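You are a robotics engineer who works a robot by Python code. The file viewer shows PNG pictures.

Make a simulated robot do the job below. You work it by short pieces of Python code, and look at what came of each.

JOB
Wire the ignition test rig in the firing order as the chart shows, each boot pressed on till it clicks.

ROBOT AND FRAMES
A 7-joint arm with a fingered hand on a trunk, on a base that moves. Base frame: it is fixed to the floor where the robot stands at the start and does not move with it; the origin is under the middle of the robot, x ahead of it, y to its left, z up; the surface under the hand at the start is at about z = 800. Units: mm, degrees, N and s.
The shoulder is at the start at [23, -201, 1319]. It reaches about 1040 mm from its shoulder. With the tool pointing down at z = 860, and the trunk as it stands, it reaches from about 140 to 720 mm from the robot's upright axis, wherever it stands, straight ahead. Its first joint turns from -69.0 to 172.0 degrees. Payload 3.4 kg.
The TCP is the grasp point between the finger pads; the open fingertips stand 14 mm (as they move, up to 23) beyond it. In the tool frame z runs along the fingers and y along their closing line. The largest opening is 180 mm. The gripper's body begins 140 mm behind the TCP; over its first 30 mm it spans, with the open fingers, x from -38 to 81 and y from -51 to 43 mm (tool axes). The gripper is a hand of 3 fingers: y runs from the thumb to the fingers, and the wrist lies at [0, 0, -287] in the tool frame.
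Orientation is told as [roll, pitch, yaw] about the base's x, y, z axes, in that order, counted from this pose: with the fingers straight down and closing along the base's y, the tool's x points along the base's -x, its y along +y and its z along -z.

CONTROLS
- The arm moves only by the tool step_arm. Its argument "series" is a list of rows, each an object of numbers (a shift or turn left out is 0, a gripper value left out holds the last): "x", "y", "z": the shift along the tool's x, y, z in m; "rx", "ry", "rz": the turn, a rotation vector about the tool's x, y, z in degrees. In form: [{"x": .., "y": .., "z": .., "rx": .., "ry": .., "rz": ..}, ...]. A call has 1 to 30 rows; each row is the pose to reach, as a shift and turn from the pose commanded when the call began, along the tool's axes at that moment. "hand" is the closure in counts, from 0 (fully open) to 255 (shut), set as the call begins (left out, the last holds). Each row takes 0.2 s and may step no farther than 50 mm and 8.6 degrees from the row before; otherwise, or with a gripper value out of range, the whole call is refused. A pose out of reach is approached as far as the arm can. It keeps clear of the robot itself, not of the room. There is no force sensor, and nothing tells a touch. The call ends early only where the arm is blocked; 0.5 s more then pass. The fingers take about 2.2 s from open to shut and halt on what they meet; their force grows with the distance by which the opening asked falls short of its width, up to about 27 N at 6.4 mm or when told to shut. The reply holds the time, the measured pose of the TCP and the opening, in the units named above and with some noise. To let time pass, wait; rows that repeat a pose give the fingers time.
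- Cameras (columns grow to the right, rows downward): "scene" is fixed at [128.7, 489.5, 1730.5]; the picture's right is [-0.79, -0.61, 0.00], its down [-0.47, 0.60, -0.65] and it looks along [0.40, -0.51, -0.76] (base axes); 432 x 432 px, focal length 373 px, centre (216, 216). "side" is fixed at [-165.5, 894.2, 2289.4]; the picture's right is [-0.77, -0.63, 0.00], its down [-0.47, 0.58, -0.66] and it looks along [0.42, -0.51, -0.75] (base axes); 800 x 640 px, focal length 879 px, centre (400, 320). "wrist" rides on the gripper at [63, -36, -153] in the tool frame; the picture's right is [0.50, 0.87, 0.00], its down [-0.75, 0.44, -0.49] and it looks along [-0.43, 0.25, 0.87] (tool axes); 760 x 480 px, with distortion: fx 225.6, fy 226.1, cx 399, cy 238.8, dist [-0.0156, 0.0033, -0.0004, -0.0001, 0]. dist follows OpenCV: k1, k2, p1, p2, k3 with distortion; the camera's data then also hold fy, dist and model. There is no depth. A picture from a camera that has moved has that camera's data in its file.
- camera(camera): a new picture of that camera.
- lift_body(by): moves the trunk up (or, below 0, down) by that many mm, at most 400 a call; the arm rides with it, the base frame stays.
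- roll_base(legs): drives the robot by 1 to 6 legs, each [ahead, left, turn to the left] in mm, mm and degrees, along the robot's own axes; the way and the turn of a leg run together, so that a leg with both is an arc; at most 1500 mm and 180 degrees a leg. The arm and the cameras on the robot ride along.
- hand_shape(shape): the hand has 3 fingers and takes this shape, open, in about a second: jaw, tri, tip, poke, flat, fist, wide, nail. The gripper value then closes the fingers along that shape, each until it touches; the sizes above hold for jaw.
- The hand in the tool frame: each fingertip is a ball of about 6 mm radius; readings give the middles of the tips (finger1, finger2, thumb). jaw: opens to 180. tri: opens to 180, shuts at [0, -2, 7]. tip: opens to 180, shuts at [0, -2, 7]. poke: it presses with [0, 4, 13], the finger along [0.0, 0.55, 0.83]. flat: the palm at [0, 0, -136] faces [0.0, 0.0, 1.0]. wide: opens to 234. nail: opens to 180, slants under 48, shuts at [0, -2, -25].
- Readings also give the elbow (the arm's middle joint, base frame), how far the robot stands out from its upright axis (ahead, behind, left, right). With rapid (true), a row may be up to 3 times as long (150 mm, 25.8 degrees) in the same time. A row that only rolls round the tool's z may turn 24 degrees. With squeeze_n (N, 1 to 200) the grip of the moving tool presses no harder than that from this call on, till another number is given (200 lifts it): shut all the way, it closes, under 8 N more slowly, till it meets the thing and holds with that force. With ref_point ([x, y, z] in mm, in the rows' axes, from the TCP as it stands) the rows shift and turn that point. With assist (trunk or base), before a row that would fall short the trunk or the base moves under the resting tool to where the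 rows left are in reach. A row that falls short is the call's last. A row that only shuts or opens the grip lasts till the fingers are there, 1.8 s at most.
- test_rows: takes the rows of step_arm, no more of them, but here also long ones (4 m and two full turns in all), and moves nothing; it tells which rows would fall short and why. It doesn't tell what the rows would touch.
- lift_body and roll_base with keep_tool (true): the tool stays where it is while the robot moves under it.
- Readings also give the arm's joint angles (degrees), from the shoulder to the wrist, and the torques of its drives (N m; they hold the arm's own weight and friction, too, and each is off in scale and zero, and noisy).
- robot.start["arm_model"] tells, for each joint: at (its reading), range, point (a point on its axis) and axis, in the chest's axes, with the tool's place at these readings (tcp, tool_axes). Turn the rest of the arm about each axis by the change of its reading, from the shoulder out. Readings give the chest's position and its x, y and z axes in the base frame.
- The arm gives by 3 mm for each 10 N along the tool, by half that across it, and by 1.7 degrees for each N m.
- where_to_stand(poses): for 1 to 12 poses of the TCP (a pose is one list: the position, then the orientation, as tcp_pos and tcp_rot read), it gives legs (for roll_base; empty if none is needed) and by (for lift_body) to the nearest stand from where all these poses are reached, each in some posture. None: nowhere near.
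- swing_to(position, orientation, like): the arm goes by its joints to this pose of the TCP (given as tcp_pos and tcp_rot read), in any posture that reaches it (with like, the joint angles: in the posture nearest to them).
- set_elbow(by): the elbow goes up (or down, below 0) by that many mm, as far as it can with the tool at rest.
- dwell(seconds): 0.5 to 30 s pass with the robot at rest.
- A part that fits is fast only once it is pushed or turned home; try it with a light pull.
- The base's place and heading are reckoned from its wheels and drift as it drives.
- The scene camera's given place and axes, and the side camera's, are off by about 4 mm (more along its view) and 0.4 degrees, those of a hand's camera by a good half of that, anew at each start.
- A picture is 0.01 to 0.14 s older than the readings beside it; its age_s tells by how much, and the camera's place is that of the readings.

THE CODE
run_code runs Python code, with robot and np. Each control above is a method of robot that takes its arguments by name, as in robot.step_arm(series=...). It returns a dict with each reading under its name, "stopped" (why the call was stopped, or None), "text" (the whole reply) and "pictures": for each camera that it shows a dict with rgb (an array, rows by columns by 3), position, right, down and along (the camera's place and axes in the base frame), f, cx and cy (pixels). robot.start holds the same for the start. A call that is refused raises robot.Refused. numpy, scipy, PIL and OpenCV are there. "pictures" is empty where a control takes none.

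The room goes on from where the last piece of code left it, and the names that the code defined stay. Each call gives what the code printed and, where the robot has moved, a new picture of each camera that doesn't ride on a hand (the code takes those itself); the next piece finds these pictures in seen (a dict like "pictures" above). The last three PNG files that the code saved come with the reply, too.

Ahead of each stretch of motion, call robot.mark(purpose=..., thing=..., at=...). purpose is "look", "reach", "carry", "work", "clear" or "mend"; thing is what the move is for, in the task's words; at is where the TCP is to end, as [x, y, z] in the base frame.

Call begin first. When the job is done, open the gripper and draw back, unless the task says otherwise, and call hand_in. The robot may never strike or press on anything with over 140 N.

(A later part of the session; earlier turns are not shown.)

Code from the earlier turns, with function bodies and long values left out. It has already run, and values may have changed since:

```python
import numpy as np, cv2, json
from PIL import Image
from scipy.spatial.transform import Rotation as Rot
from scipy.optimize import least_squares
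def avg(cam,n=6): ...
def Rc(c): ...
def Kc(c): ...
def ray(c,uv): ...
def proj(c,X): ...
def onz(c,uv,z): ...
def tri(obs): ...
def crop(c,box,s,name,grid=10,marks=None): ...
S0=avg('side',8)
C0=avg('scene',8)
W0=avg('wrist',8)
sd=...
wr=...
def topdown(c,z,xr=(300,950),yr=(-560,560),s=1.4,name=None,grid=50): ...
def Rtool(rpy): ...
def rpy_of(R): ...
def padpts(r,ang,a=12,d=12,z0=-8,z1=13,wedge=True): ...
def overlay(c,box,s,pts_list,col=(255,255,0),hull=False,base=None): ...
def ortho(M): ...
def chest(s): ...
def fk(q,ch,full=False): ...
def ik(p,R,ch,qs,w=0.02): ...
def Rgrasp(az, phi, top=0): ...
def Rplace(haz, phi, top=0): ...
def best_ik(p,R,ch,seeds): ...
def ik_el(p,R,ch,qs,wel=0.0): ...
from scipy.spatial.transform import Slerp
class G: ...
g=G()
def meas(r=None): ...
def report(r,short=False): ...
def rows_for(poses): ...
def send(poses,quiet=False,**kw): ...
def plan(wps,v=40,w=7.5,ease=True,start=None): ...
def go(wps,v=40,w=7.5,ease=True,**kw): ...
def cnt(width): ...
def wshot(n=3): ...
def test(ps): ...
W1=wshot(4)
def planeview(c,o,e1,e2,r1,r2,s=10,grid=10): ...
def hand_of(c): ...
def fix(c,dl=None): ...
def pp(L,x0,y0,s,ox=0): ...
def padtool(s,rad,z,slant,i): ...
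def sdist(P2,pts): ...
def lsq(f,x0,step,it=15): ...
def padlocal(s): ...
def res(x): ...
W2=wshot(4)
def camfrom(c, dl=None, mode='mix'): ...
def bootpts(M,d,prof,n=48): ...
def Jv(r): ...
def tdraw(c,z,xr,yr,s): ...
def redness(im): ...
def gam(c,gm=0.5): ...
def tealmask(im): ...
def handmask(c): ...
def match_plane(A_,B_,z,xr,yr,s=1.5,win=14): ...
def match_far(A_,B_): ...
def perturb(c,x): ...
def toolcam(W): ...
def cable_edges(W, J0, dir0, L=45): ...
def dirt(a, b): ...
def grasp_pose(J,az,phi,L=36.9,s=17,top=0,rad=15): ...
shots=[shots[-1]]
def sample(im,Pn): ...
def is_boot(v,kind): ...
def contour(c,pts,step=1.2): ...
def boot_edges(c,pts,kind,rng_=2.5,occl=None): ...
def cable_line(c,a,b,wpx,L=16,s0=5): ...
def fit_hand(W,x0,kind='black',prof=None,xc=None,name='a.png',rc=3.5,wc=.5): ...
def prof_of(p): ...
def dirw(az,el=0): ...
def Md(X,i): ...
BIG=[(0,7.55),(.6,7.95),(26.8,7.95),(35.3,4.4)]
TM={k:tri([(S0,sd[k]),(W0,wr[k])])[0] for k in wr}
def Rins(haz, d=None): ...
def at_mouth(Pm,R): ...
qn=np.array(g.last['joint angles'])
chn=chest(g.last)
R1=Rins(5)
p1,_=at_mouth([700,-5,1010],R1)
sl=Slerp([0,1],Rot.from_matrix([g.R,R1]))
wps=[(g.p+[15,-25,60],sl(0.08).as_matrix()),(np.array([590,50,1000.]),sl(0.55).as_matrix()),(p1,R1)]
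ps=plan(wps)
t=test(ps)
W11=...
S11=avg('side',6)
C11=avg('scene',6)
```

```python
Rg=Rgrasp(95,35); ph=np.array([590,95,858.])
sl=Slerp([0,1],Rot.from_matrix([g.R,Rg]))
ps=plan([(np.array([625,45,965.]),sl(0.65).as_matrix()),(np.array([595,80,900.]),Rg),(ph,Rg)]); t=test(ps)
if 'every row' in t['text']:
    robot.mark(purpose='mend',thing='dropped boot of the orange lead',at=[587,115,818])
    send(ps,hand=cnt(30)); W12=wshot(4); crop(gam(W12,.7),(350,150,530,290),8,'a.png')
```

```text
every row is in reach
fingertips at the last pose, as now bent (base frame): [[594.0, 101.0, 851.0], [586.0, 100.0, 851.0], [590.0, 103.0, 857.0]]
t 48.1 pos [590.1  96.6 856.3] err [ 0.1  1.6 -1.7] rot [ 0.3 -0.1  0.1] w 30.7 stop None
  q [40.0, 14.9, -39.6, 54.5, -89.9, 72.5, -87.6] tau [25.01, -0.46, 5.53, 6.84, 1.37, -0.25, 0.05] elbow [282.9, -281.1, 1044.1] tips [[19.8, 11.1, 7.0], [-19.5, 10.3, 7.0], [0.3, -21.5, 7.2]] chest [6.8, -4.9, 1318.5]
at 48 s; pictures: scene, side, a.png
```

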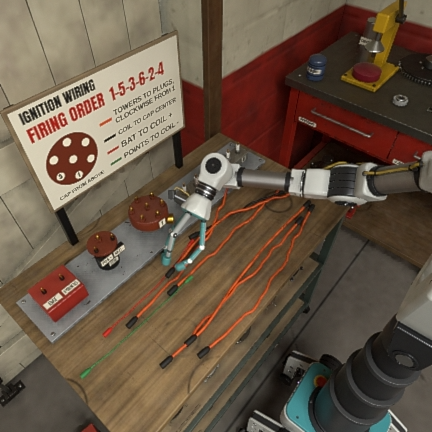

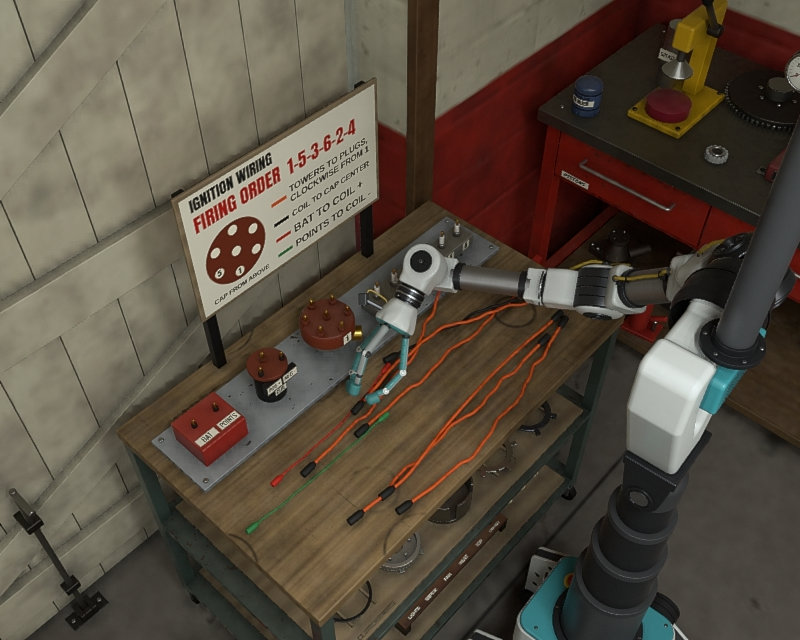

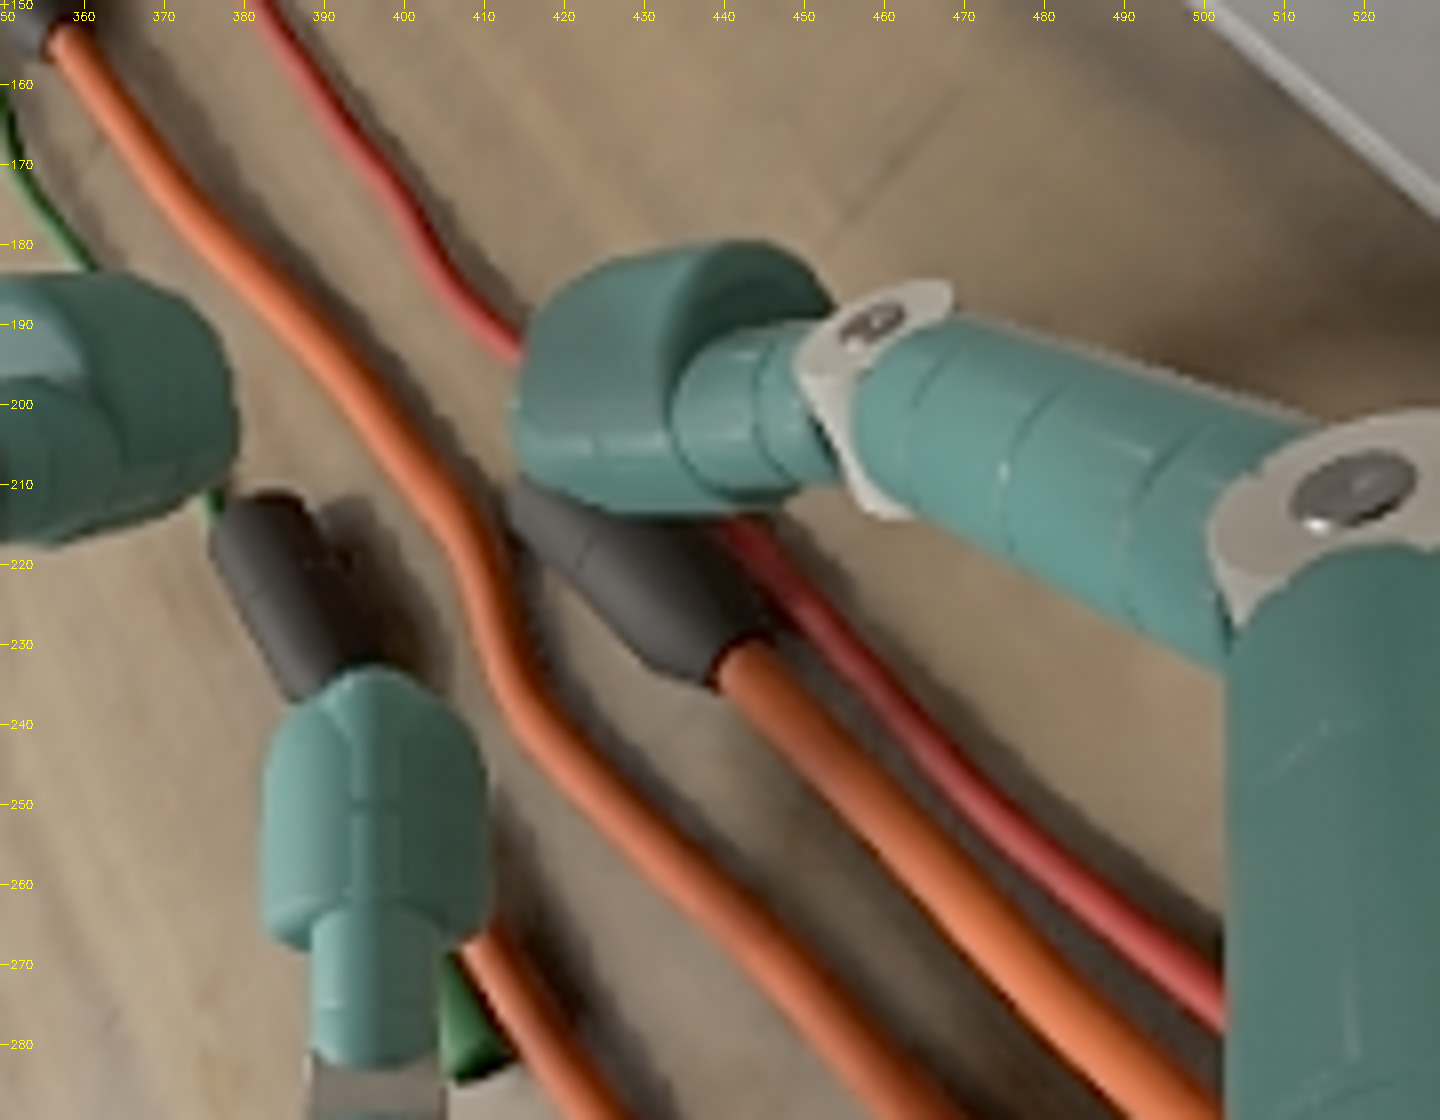

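```python
w11=dict(T1=(364.5,135.3),T5=(401.7,111.3),T3=(425.5,134.3),CC=(393.9,155.3),T6=(416,169.9),T4=(361,177.4),T2=(387.2,189.3))
sc_=dict(zip(['BAT','PTS','CP','CN','HT','T1','T5','T3','T6','T2','T4','CC','P1','P2','P3','P4','P5','P6'],pp([(113,795),(203,726),(376,587),(459,524),(387,533),(688,410),(611,432),(556,393),(583,340),(658,319),(709,354),(634,371),(820,272),(879,226),(935,183),(989,141),(1040,102),(1091,64)],20,130,5)))
OB=[]
for k,v in sd.items(): OB.append(('side',k,v,.6))
for k,v in sc_.items(): OB.append(('scene',k,v,.6))
for k,v in wr.items(): OB.append(('W0',k,v,.6))
for k,v in w11.items(): OB.append(('W11',k,v,.35))
for k,a,b,c_,s_,sc in[('Bj',(484.8,282.9),(508.0,190.4),(488.1,177.8),(368.8,424.5),(177.6,285.9)),('Aj',(516.3,306.2),(449.5,132.8),(411.8,101.0),(314.5,461.8),(136.5,316.6))]:
    OB+= [('W0',k,a,.5),('W1',k,b,.4),('W2',k,c_,.4),('side',k,s_,.5),('scene',k,sc,.6)]
OB+=[('W12','Aj',(358.3,154.3),.5)]
OB+=[('W0','s1',(442.3,311.3),.5),('W1','s1',(659.0,60.8),.6),('side','s1',(330.5,378.7),.5),('W11','s1',(334,29.8),.6),('scene','s1',(150.9,251.7),.5)]
OB+=[('W0','s2',(371.5,275.5),.5),('side','s2',(404.1,320.4),.5),('W11','s2',(251.3,199.6),.6),('scene','s2',(203.3,209.4),.5)]
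OB+=[('W0','s3',(267.0,241.3),.5),('side','s3',(460.8,254.3),.5)]
VW=dict(W0=W0,W1=W1,W2=W2,W11=W11,W12=W12)
def half(c): q=dict(c); q['cx']=c['cx']-.5; q['cy']=c['cy']-.5; return q
DL0=np.array([1.8,1.2,3.0,-0.15,-0.1,0.25])
def bundle(OB,VW,extra=None):
    names=sorted({o[1] for o in OB}); vs=list(VW)
    def cams(x):
        C={'side':perturb(half(S0),x[6:12]),'scene':perturb(half(C0),x[12:18])}
        for i,v in enumerate(vs): C[v]=perturb(camfrom(VW[v],x[:6]),x[18+6*i:24+6*i])
        return C
    x0=np.r_[g.dl,np.zeros(12+6*len(vs))]; C=cams(x0); n0=len(x0)
    X0=[tri([(C[o[0]],o[2]) for o in OB if o[1]==k])[0] for k in names]
    by={v:[o for o in OB if o[0]==v] for v in C}
    def f(x):
        C=cams(x); X=dict(zip(names,x[n0:].reshape(-1,3))); out=[(x[:3]-DL0[:3])/1.5,(x[3:6]-DL0[3:])/.25]
        for j in(6,12): out+=[x[j:j+3]/5,x[j+3:j+6]/.4]
        for i in range(len(vs)): out+=[x[18+6*i:21+6*i]/.6,x[21+6*i:24+6*i]/.1]
        for v,os in by.items():
            if os: out.append(((np.atleast_2d(proj(C[v],[X[o[1]] for o in os]))-np.array([o[2] for o in os]))/np.array([o[3] for o in os])[:,None]).ravel())
        if extra: out.append(extra(X))
        return np.concatenate(out)
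    s=least_squares(f,np.r_[x0,np.ravel(X0)],loss='soft_l1',f_scale=1.5); X=dict(zip(names,s.x[n0:].reshape(-1,3))); C=cams(s.x)
    print('dl',s.x[:6].round(2),'side',s.x[6:12].round(2),'scene',s.x[12:18].round(2)); print(s.x[18:n0].reshape(-1,6).round(2))
    for o in OB:
        e=proj(C[o[0]],X[o[1]])-o[2]
        if np.abs(e).max()>1: print('  bad',o[:2],e.round(1))
    return s.x,X,C
def extra(X):
    o=[]
    for grp in(['T1','T2','T3','T4','T5','T6','CC'],['P1','P2','P3','P4','P5','P6'],['CP','CN'],['BAT','PTS'],['Aj','Bj'],['s1','s2','s3']):
        z=np.array([X[k][2] for k in grp]); o.append((z-z.mean())/.3)
    Pm=np.array([X['P%d'%i] for i in range(1,7)]); o.append(np.diff(Pm,2,axis=0).ravel()/.3)
    T=np.array([X[k] for k in('T1','T5','T3','T6','T2','T4')])-X['CC']; o.append((np.roll(T,-1,0)-T@Rot.from_euler('z',-60,degrees=True).as_matrix().T)[:,:2].ravel()/.3)
    return np.concatenate(o)
xb,XB,CB=bundle(OB,VW,extra)
for k,v in XB.items(): print(k,v.round(1))
```

```text
dl [ 2.1   1.49  2.7  -0.01 -0.08  0.37] side [ 0.01  0.83  0.9  -0.22 -0.12 -0.09] scene [-0.27 -2.87  1.79 -0.08 -0.04 -0.18]
[[ 0.1  -0.05  0.01 -0.02 -0.03  0.01]
 [ 0.57 -0.03  0.07  0.02 -0.05 -0.07]
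 [-0.29 -0.12 -0.28 -0.05  0.02 -0.01]
 [ 0.02  0.23 -0.02  0.03 -0.02  0.01]
 [-0.34 -0.    0.18  0.02  0.03  0.04]]
Aj [565.5 263.4 807.2]
BAT [774.6 377.1 887.7]
Bj [541.8 127.2 807.2]
CC [748.   21.2 918.8]
CN [741.2 163.8 922.2]
CP [744.1 219.4 922.2]
HT [768.9 190.5 921.9]
P1 [ 739.6 -133.7  888.2]
P2 [ 736.7 -189.6  888.2]
P3 [ 733.8 -245.6  888.2]
P4 [ 730.8 -301.5  888.2]
P5 [ 727.8 -357.4  888.2]
P6 [ 724.9 -413.4  888.2]
PTS [772.7 323.4 887.7]
T1 [702.2  23.5 918.7]
T2 [768.9 -19.6 918.6]
T3 [772.9  59.6 918.7]
T4 [723.2 -17.3 918.8]
T5 [727.1  62.  918.6]
T6 [793.7  18.9 918.6]
s1 [680.1  90.5 810.3]
s2 [ 663.8 -138.9  810.3]
s3 [ 693.3 -393.6  810.3]
at 48 s; pictures: none, as the robot has not moved
```

```python
g.dl=xb[:6].copy(); ZT=799.2; TM={k:v.copy() for k,v in XB.items() if k[0].isupper() and k[-1]!='j'}
def sidecam(S): q=dict(CB['side']); q['rgb']=S['rgb']; return q
def scenecam(S): q=dict(CB['scene']); q['rgb']=S['rgb']; return q
def fit_lying(cams,x0,kind='black',prof=None,name='a.png',free_z=False,rc=3.5):
    # x: mouth x,y,z, az, el
    prof=prof or BIG; L=prof[-1][0]; R_=prof[1][1]; x=np.array(x0,float)
    for rg in(3.5,2.2,1.5):
        ED=[];CL=[]
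        for c in cams:
            M,d=x[:3],dirw(x[3],x[4]); a=proj(c,M-d*L); b=proj(c,M-d*(L+15)); u=(b-a)/np.linalg.norm(b-a); k=c['f']/np.linalg.norm(M-c['position'])
            ED.append(boot_edges(c,bootpts(M,d,prof),kind,rg if k>.8 else max(rg*.6,1.2),lambda e,t:(t and kind!='green') or ((e-a)@u>-1.5*k and abs((e-a)@[u[1],-u[0]])<(rc+1)*k)).reshape(-1,2))
            CL.append(cable_line(c,a,b,2*rc*k,L=14*k,s0=4*k) if (k>.8 and kind!='blackblack') else np.zeros((0,2)))
        def f(x):
            M,d=x[:3],dirw(x[3],x[4]); out=[[(x[2]-ZT-R_)*(.05 if free_z else .6),x[4]*(.03 if free_z else .3)]]
            for c,E_,C_ in zip(cams,ED,CL):
                r=sdist(proj(c,bootpts(M,d,prof,32)),E_); out.append(np.sign(r)*np.sqrt(np.log1p((r/.4)**2))*.4*(1 if 'dist' in c else .5))
                a=proj(c,M-d*L); b=proj(c,M-d*(L+15)); u=(b-a)/np.linalg.norm(b-a); out.append((C_-a)@[-u[1],u[0]]*.4)
            return np.concatenate(out)
        x,r_=lsq(f,x,np.array([.1,.1,.1,.3,.3]),8)
    ims=[]; M,d=x[:3],dirw(x[3],x[4])
    for c,E_,C_ in zip(cams,ED,CL):
        q=proj(c,M-d*L/2); h,s=(35,8) if 'dist' in c else (20,14); box=[int(q[0])-h,int(q[1])-h,int(q[0])+h,int(q[1])+h]
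        ims.append(overlay(c,box,s,[bootpts(M,d,prof)],hull=True,base=crop(gam(c,.7),box,s,None,marks=np.vstack([E_,C_]) if len(E_) else None)))
    if name: Image.fromarray(np.hstack(ims)).save(name)
    print('mouth',x[:3].round(1),'az,el',x[3:].round(1),'tail',(M-d*L).round(1),[len(e) for e in ED]); return x
J,e=tri([(camfrom(W12),(442.9,232.9)),(sidecam(S11),(363.3,400.5))]); print(J,e)
xl=fit_lying([camfrom(W12),sidecam(S11),scenecam(C11)],np.r_[J+dirw(95,-3)*35.3,95,-3],free_z=True)
```

```text
[590.90973204  87.57453452 805.90075937] [array([-0.1,  0.6]), array([-0.3, -0. ])]
mouth [587.9 123.8 806.8] az,el [94.7  1.9] tail [590.8  88.6 805.7] [32, 27, 18]
at 48 s; pictures: a.png
```

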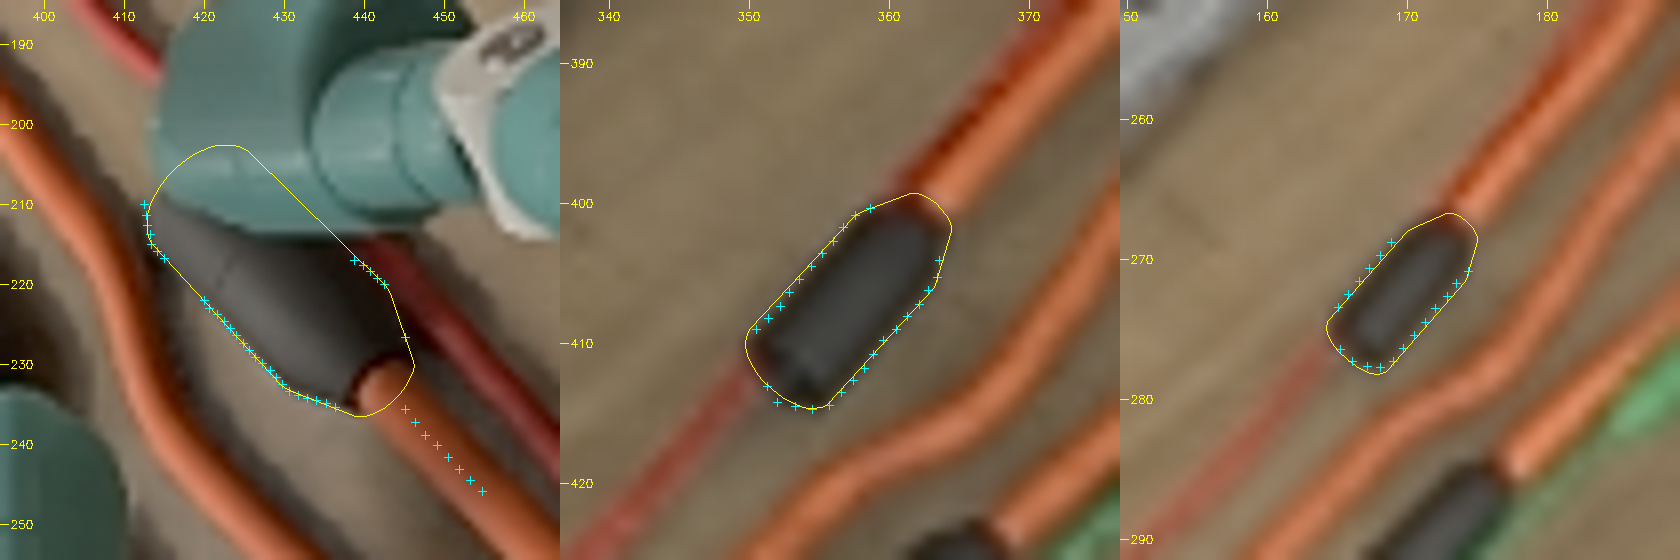

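```python
def grasp_from(xl,phi,s,rad=13,top=0):
    m=dirw(xl[3]); ahead=7*np.cos(np.radians(phi))-rad/2*np.sin(np.radians(phi))
    return (xl[:3]-m*(s+ahead))[:2],Rgrasp(xl[3],phi,top)
xy,Rg=grasp_from(xl,36,19.5); print(xy)
go([(np.r_[xy-dirw(95)[:2]*2,835],Rg),(np.r_[xy,820],Rg)],v=16,hand=cnt(25))
tau0=np.array(g.last['joint torques'])
r=send([(np.r_[xy,z],Rg) for z in(817,815)]); print((np.array(r['joint torques'])-tau0).round(2)); shots=[wshot(2)]
r=send([(np.r_[xy,z],Rg) for z in(814.5,814,813.5,813,812.5,812,812,812)],hand=255,squeeze_n=5); print((np.array(r['joint torques'])-tau0).round(2)); shots.append(wshot(2))
Image.fromarray(np.hstack([crop(gam(W,.7),(365,175,455,275),9,None) for W in shots])).save('a.png')
```

```text
[589.65477421 102.53053596]
t 49.3 pos [590.7 102.3 820.5] err [ 1.  -0.2  0.5] rot [-0.  -0.  -0.2] w 25.8 stop None
  q [39.7, 12.9, -40.6, 49.4, -90.6, 70.1, -91.1] tau [23.45, -1.02, 4.75, 6.66, 0.89, -0.23, 0.12] elbow [280.4, -266.7, 1039.6] tips [[16.9, 10.1, 7.0], [-14.6, 8.9, 6.6], [-0.1, -19.3, 6.4]] chest [6.6, -4.8, 1318.5]
t 50.3 pos [590.4 100.7 818.3] err [ 0.7 -1.8  3.3] rot [-0.   0.1 -0.2] w 25.4 stop None
  q [39.7, 12.7, -40.7, 48.8, -90.5, 70.1, -91.5] tau [20.52, -0.99, 3.28, 5.23, -0.32, -0.18, 0.03] elbow [284.2, -266.5, 1038.5] tips [[15.8, 8.9, 6.9], [-15.4, 6.3, 5.7], [-0.1, -19.3, 6.4]] chest [6.1, -5.1, 1319.3]
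[-2.93  0.03 -1.47 -1.43 -1.21  0.05 -0.09]
t 52.6 pos [589.5 102.9 815.9] err [-0.2  0.4  3.9] rot [ 0.1 -0.2 -0.2] w 11.2 stop None
  q [39.6, 12.5, -40.7, 48.4, -90.4, 69.9, -92.1] tau [20.95, -0.66, 3.78, 5.21, -0.23, -0.31, 0.05] elbow [281.9, -266.2, 1038.0] tips [[11.1, 4.9, 7.6], [-12.1, 2.1, 6.4], [-0.2, -8.6, 6.2]] chest [6.0, -4.9, 1319.2]
[-2.5   0.36 -0.97 -1.45 -1.12 -0.08 -0.07]
at 53 s; pictures: scene, side, a.png
```

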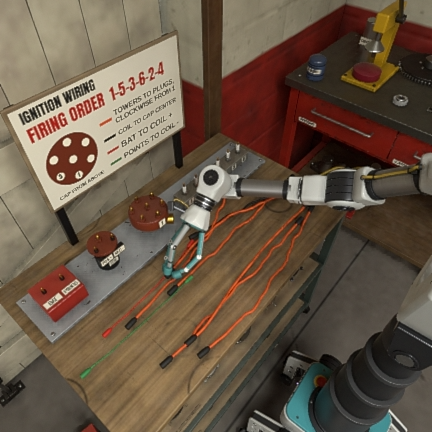

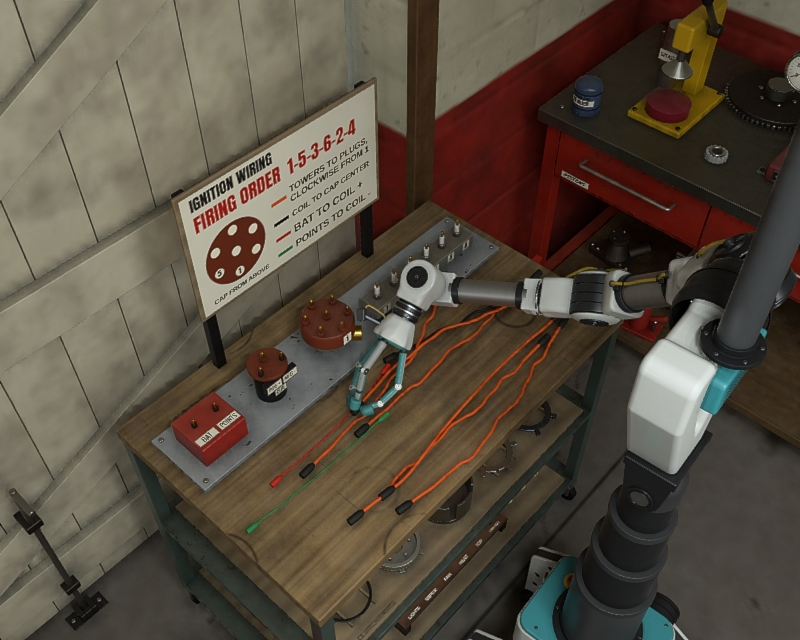

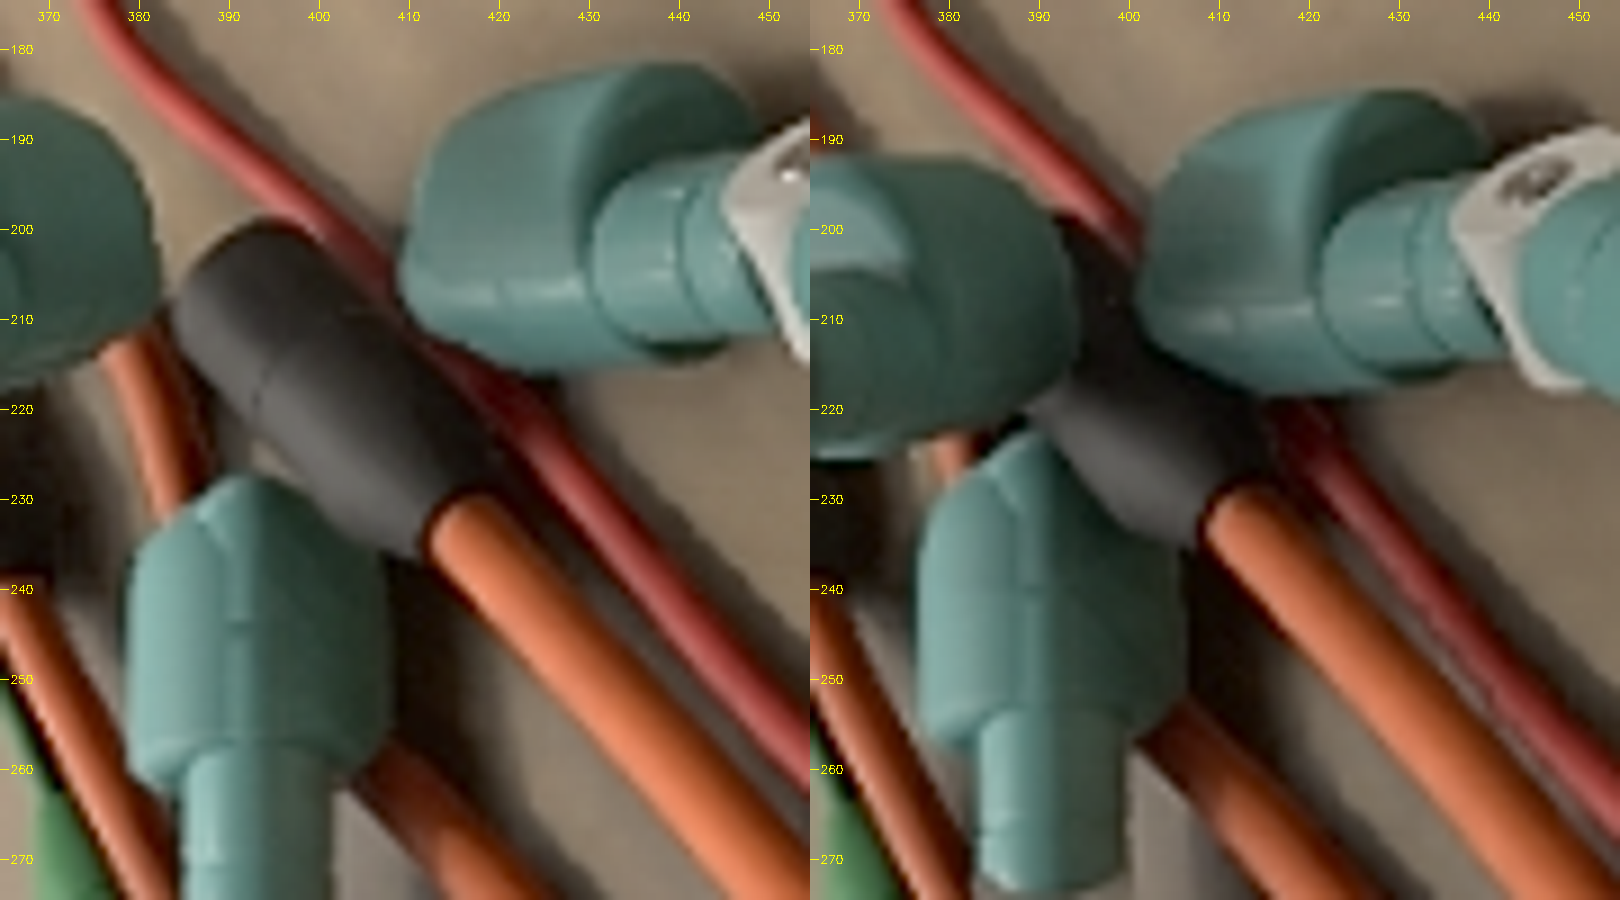

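```python
robot.mark(purpose='carry',thing='orange lead boot',at=[590,100,845])
go([(np.r_[xy+[0,-3],845],Rg)],v=9,ease=False); W13=wshot(3)
def beta():
    tp=np.array(g.last['fingertips']); out=[]
    up=np.cross([1,0,0],g.d); up/=np.linalg.norm(up); up*=-np.sign(up[1])
    for t_ in tp: v=t_-g.M; out.append((round(float(v[0]+(-v@g.d)*g.d[0]),1),round(float(v@up),1)))
    print('   tips (side, above axis)',out)
fit_hand(W13,[0,-4,23,36,0]); beta()
```

```text
t 54.0 pos [590.4 100.5 845.9] err [0.7 1.  0.9] rot [-0.1 -0.1 -0.2] w 10.3 stop None
  q [40.2, 14.6, -41.0, 53.9, -90.5, 71.0, -87.2] tau [24.9, 0.74, 5.78, 7.16, 1.52, -0.16, 0.1] elbow [284.3, -277.8, 1043.3] tips [[11.1, 5.7, 8.3], [-12.3, 3.9, 6.7], [-0.2, -8.0, 5.0]] chest [7.6, -4.0, 1318.6]
mouth [-1.11 -5.97 24.44] pitch,yaw [36.6 -2.5] n 35 8 rms 0.28
   tips s,dist [(20.4, 11.3), (19.6, 12.3), (14.4, 13.2)]
   tips (side, above axis) [(11.3, 0.3), (-12.0, 2.7), (0.3, 13.2)]
at 54 s; pictures: scene, side, a.png
```

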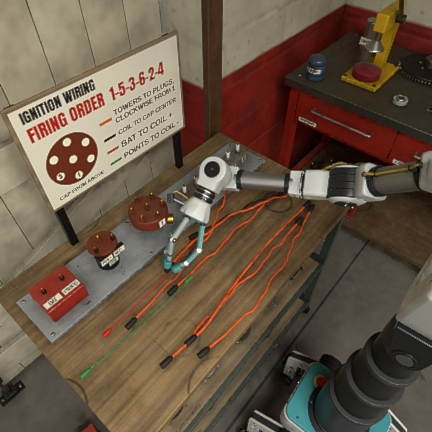

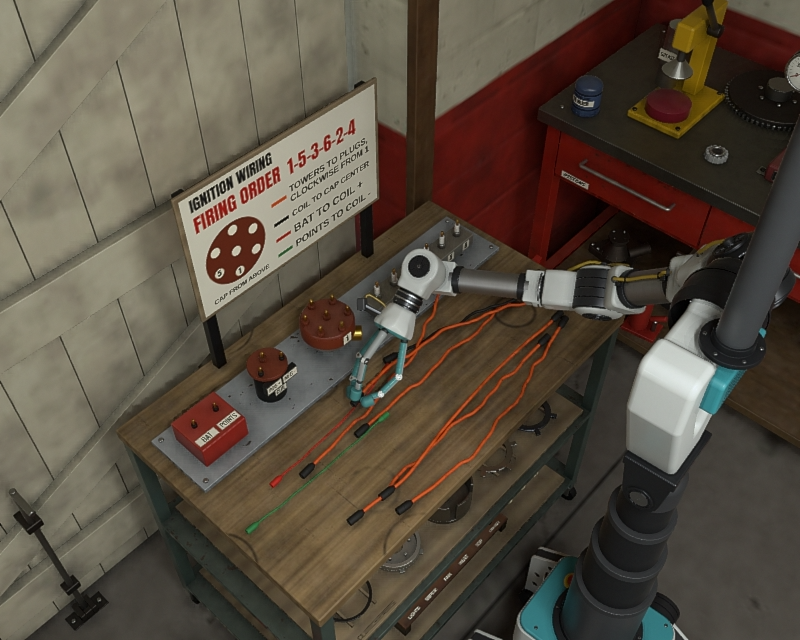

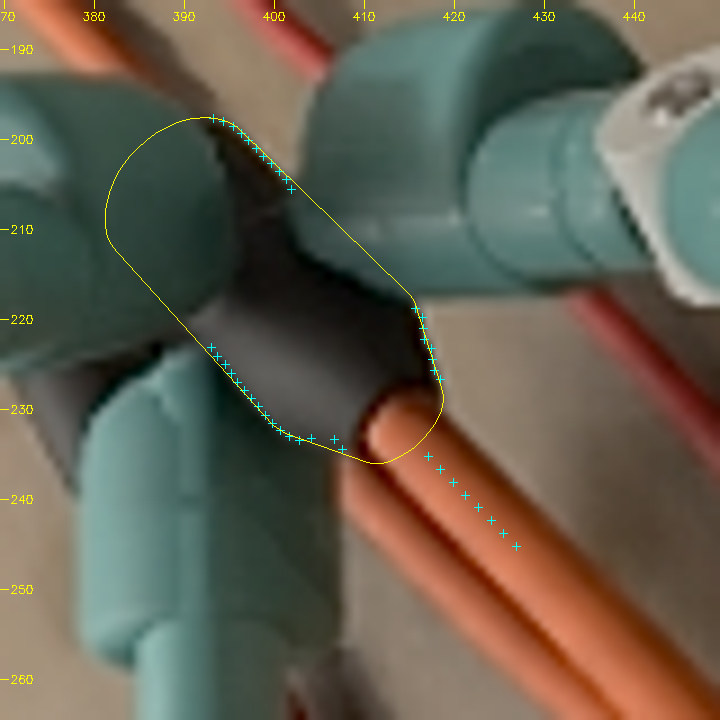

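```python
def trace(c,z,y,x0,w=9):
    xs=np.arange(x0-w,x0+w,.2); v=sample(c['rgb'].astype(np.float32),proj(c,np.c_[xs,np.full_like(xs,y),np.full_like(xs,z)])); a=np.clip((v[:,0]-v[:,2])/(v.sum(1)+20)-.3,0,None)
    return (a@xs/a.sum()) if a.sum()>0 else np.nan
for y in(170,190,210,225,240):
    print(y,[[round(float(trace(c,z,y,566)),1) for c in(camfrom(W1),camfrom(W12),camfrom(W13),sidecam(S11))] for z in(803,807)])
Image.fromarray(np.hstack([topdown(camfrom(W),804,(500,630),(120,320),4,grid=20) for W in(W1,W13)])).save('a.png')
```

```text
170 [[569.6, 571.6, 574.0, 570.1], [569.0, 572.9, 574.4, 568.1]]
190 [[567.9, 569.6, 570.1, 568.5], [567.3, 571.1, 571.7, 566.7]]
210 [[566.0, 566.8, 567.1, 566.9], [565.6, 568.6, 568.8, 565.2]]
225 [[566.0, 565.7, 565.6, 567.6], [565.6, 567.9, 567.7, 565.4]]
240 [[566.3, 565.6, 565.3, 568.0], [565.8, 567.6, 567.4, 565.9]]
at 54 s; pictures: a.png
```

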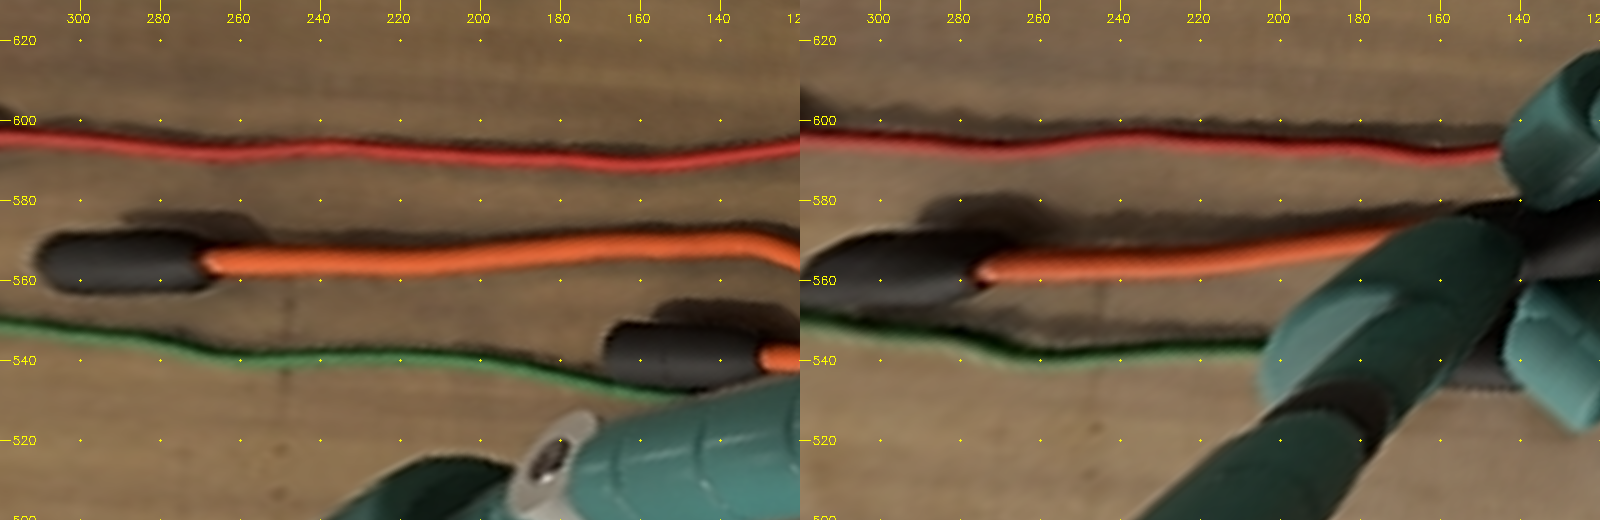

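```python
Rs=Rgrasp(93.5,38); pin=g.M-g.d*20; pr=np.array([566.8,222,815.])-Rs@pin; print(pr)
robot.mark(purpose='mend',thing='seat the boot deeper in the fingers',at=[float(pr[0]),float(pr[1]),817.])
go([(np.array([580,160,846.]),Rs),(pr+[0,-4,12],Rs),(pr,Rs)],v=25); shots=[wshot(2)]
send([(pr,Rs)]*2,hand=cnt(18)); shots.append(wshot(2))
send([(np.r_[pr[:2],z],Rs) for z in(821,818.5,817.5)]); shots.append(wshot(2))
Image.fromarray(np.hstack([crop(gam(W,.7),(365,175,445,265),7,None) for W in shots])).save('a.png')
```

```text
[567.23229588 219.06751943 824.86938868]
t 56.0 pos [568.  220.7 824.8] err [ 0.8  1.6 -0.1] rot [ 0.2 -0.3 -0.2] w 8.6 stop None
  q [40.3, 4.4, -45.6, 51.4, -97.9, 62.2, -80.2] tau [23.02, -6.15, 5.07, 7.01, 1.27, -0.33, 0.03] elbow [286.7, -206.9, 1036.1] tips [[11.7, 4.7, 8.1], [-13.4, 3.6, 7.0], [-0.2, -6.7, 5.8]] chest [6.8, -2.2, 1318.8]
t 58.1 pos [568.  220.6 824.4] err [ 0.8  1.5 -0.5] rot [ 0.  -0.2 -0.3] w 18.8 stop None
  q [40.2, 4.4, -45.7, 51.5, -97.9, 62.2, -80.1] tau [23.87, -4.99, 5.29, 7.05, 1.29, -0.28, 0.06] elbow [286.7, -206.9, 1036.1] tips [[13.5, 7.3, 7.0], [-14.1, 5.4, 7.7], [-0.7, -13.8, 7.3]] chest [6.7, -2.2, 1318.8]
t 59.3 pos [568.5 220.1 819.1] err [1.3 1.  1.6] rot [ 0.1 -0.3 -0.3] w 19.2 stop None
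  q [40.1, 4.1, -45.6, 50.3, -97.6, 61.9, -81.2] tau [22.01, -3.83, 4.2, 5.44, -0.07, -0.4, 0.11] elbow [287.8, -206.3, 1034.9] tips [[13.2, 5.9, 6.6], [-15.3, 5.4, 6.9], [-0.7, -13.8, 7.3]] chest [5.7, -2.4, 1318.6]
at 60 s; pictures: scene, side, a.png
```

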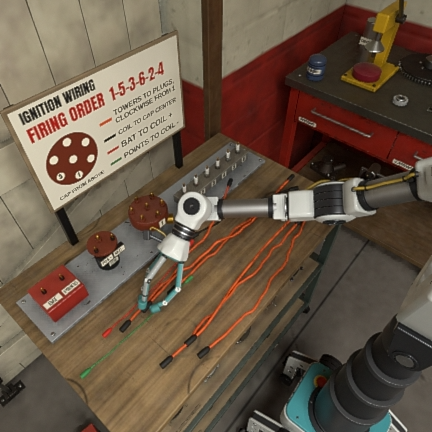

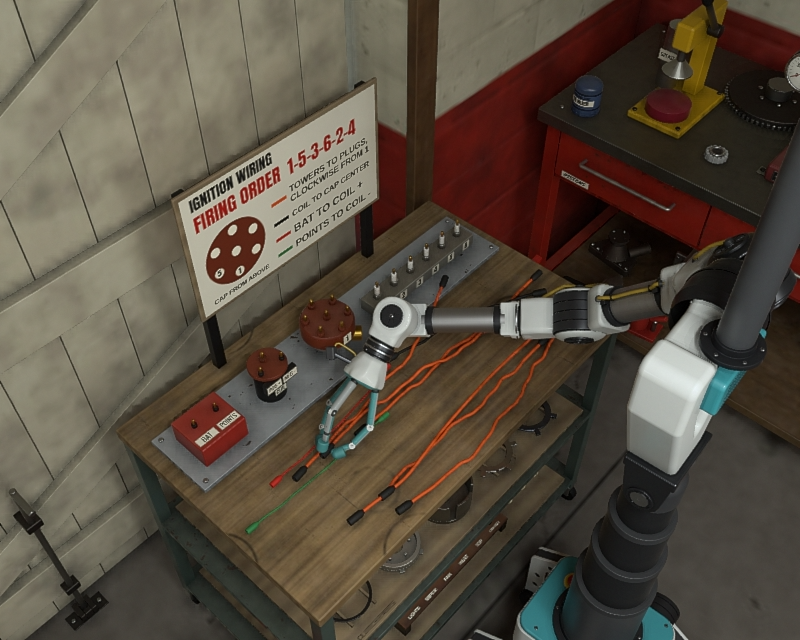

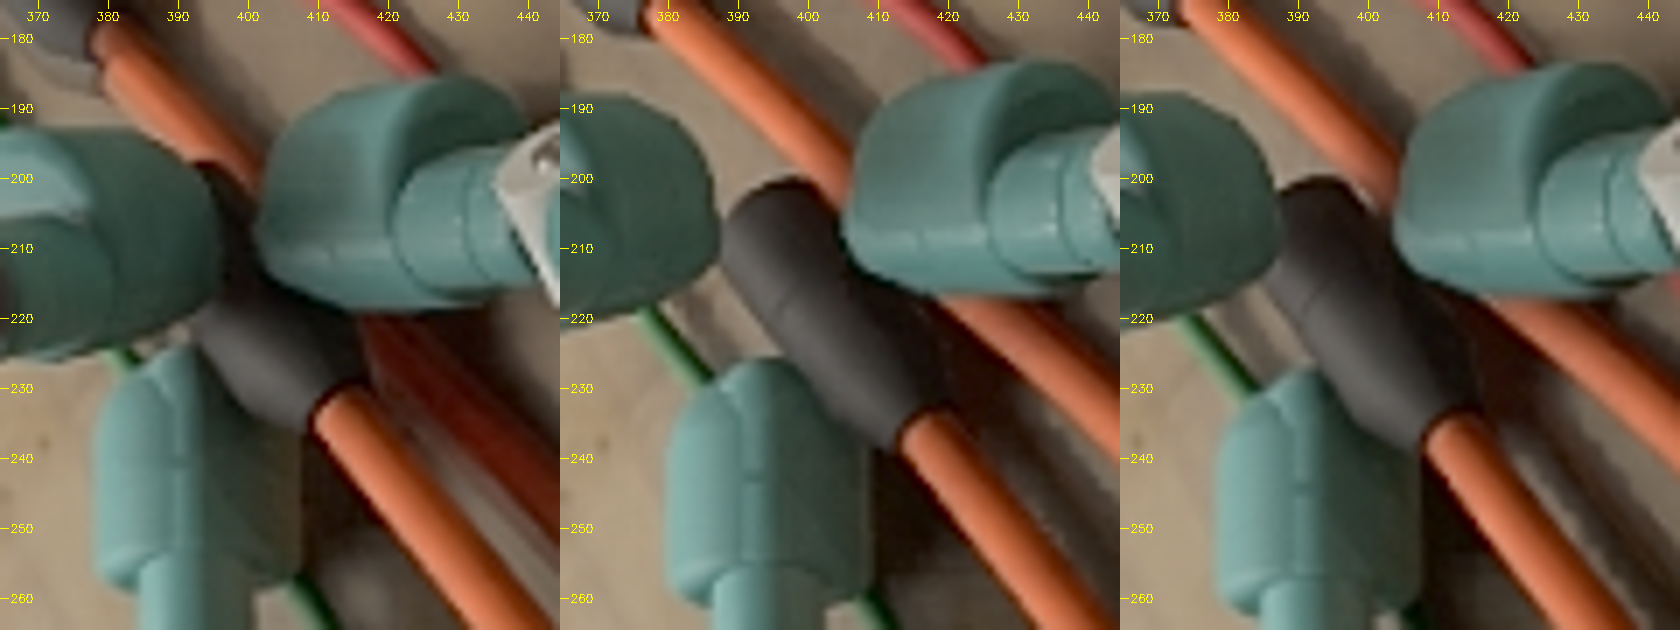

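```python
S14=avg('side',4)
im1=fit_hand(shots[-1],[0,-3,23,36,0],name=None); beta(); p_,R_=meas(); print(p_+R_@g.M,p_+R_@(g.M-g.d*35.3)); print(np.array(g.last['fingertips'])@R_.T+p_)
im2=topdown(camfrom(shots[-1]),804,(500,630),(120,320),4,grid=20); im3=topdown(camfrom(shots[0]),804,(500,630),(120,320),4,grid=20)
Image.fromarray(np.hstack([im1,crop(gam(S14,.7),(285,420,357,492),10,None)])).save('a.png'); Image.fromarray(np.hstack([im3,im2])).save('b.png')
```

```text
mouth [-0.62 -6.17 19.28] pitch,yaw [45.1  0. ] n 27 2 rms 0.4
   tips s,dist [(17.5, 13.8), (16.9, 14.7), (3.1, 13.9)]
   tips (side, above axis) [(13.8, 0.4), (-14.7, 0.6), (-0.1, 13.9)]
[566.8572272  239.04516875 812.1233383 ] [568.83083581 204.07619655 807.72267331]
[[581.63636796 222.42058244 810.45935569]
 [553.14973754 221.37264971 810.52038433]
 [566.97286072 234.27430345 825.50132544]]
at 60 s; pictures: a.png, b.png
```

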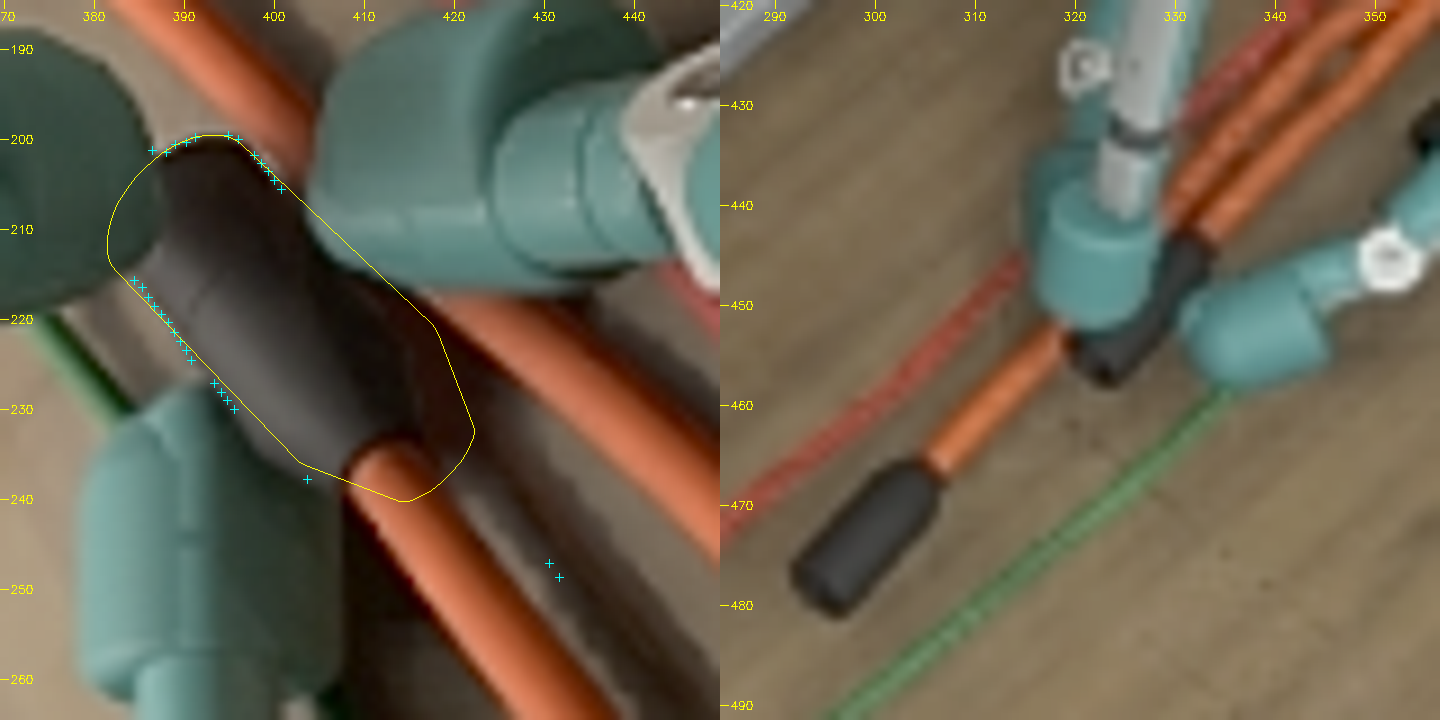

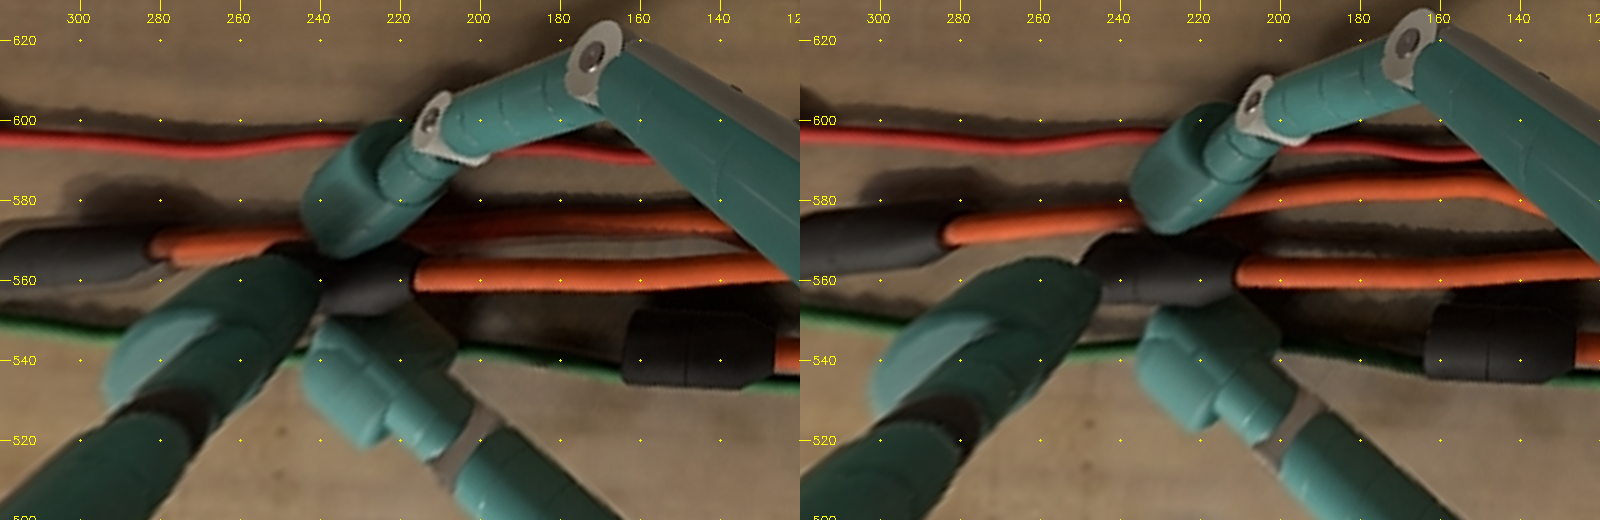

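```python
c=camfrom(shots[-1]); J=onz(c,(412,236.2),ZT+8); xl=fit_lying([c,sidecam(S14)],np.r_[J+dirw(92)*35.3,92,0],name='b.png')
xy,_=grasp_from(xl,38,19.5); print(xy)
send([(np.r_[xy,820],Rs),(np.r_[xy,819],Rs)],quiet=True)
send([(np.r_[xy,z],Rs) for z in(818.5,818,817.5,817,817)],hand=255,squeeze_n=4)
go([(np.r_[xy+[0,-3],848],Rs)],v=10,ease=False); W15=wshot(3); fit_hand(W15,[0,-4,23,37,0]); beta()
# plate's front top edge
def edge_pts(c,z,ys,x0f):
    out=[]
    for y in ys:
        xs=np.arange(x0f(y)-12,x0f(y)+12,.2); v=sample(c['rgb'].astype(np.float32),proj(c,np.c_[xs,np.full_like(xs,y),np.full_like(xs,z)])).mean(1); out.append((y,xs[np.argmax(cv2.GaussianBlur(v[None],(0,0),3)[0])]))
    return np.array(out)
Image.fromarray(np.vstack([topdown(c_,810.3,(620,700),(-480,460),1.9,grid=20) for c_ in(camfrom(W0),camfrom(W1),camfrom(W11),camfrom(W12),camfrom(W15),sidecam(S0))])).save('c.png')
```

```text
mouth [564.5 242.6 806.2] az,el [89.1 -0.9] tail [563.9 207.3 806.7] [32, 13]
[564.16376792 221.61813692]
t 62.8 pos [565.3 221.4 817.5] err [ 1.1 -0.2  0.5] rot [ 0.2  0.  -0.3] w 8.2 stop None
  q [39.9, 4.1, -45.8, 50.7, -97.7, 61.8, -80.8] tau [21.31, -4.96, 3.8, 5.63, 0.26, -0.16, 0.11] elbow [286.1, -204.9, 1034.7] tips [[12.7, 3.9, 7.1], [-12.8, 5.8, 6.8], [0.3, -5.8, 6.9]] chest [5.9, -2.6, 1318.6]
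t 64.1 pos [565.6 220.6 846.6] err [ 1.4  2.  -1.4] rot [-0.2  0.2 -0.3] w 6.0 stop None
  q [41.0, 5.9, -46.5, 55.6, -98.2, 63.3, -75.7] tau [24.76, -6.19, 5.83, 6.99, 1.6, -0.25, 0.04] elbow [291.5, -217.9, 1042.1] tips [[10.2, 4.4, 6.9], [-12.3, 5.0, 7.4], [0.9, -2.7, 6.4]] chest [7.1, -2.8, 1318.8]
mouth [-0.68 -1.76 27.39] pitch,yaw [40.6 -0.1] n 24 8 rms 0.21
   tips s,dist [(19.6, 13.9), (19.6, 14.1), (15.3, 14.5)]
   tips (side, above axis) [(10.8, 8.7), (-11.7, 7.9), (1.6, 14.4)]
at 64 s; pictures: scene, side, b.png, a.png, c.png
```

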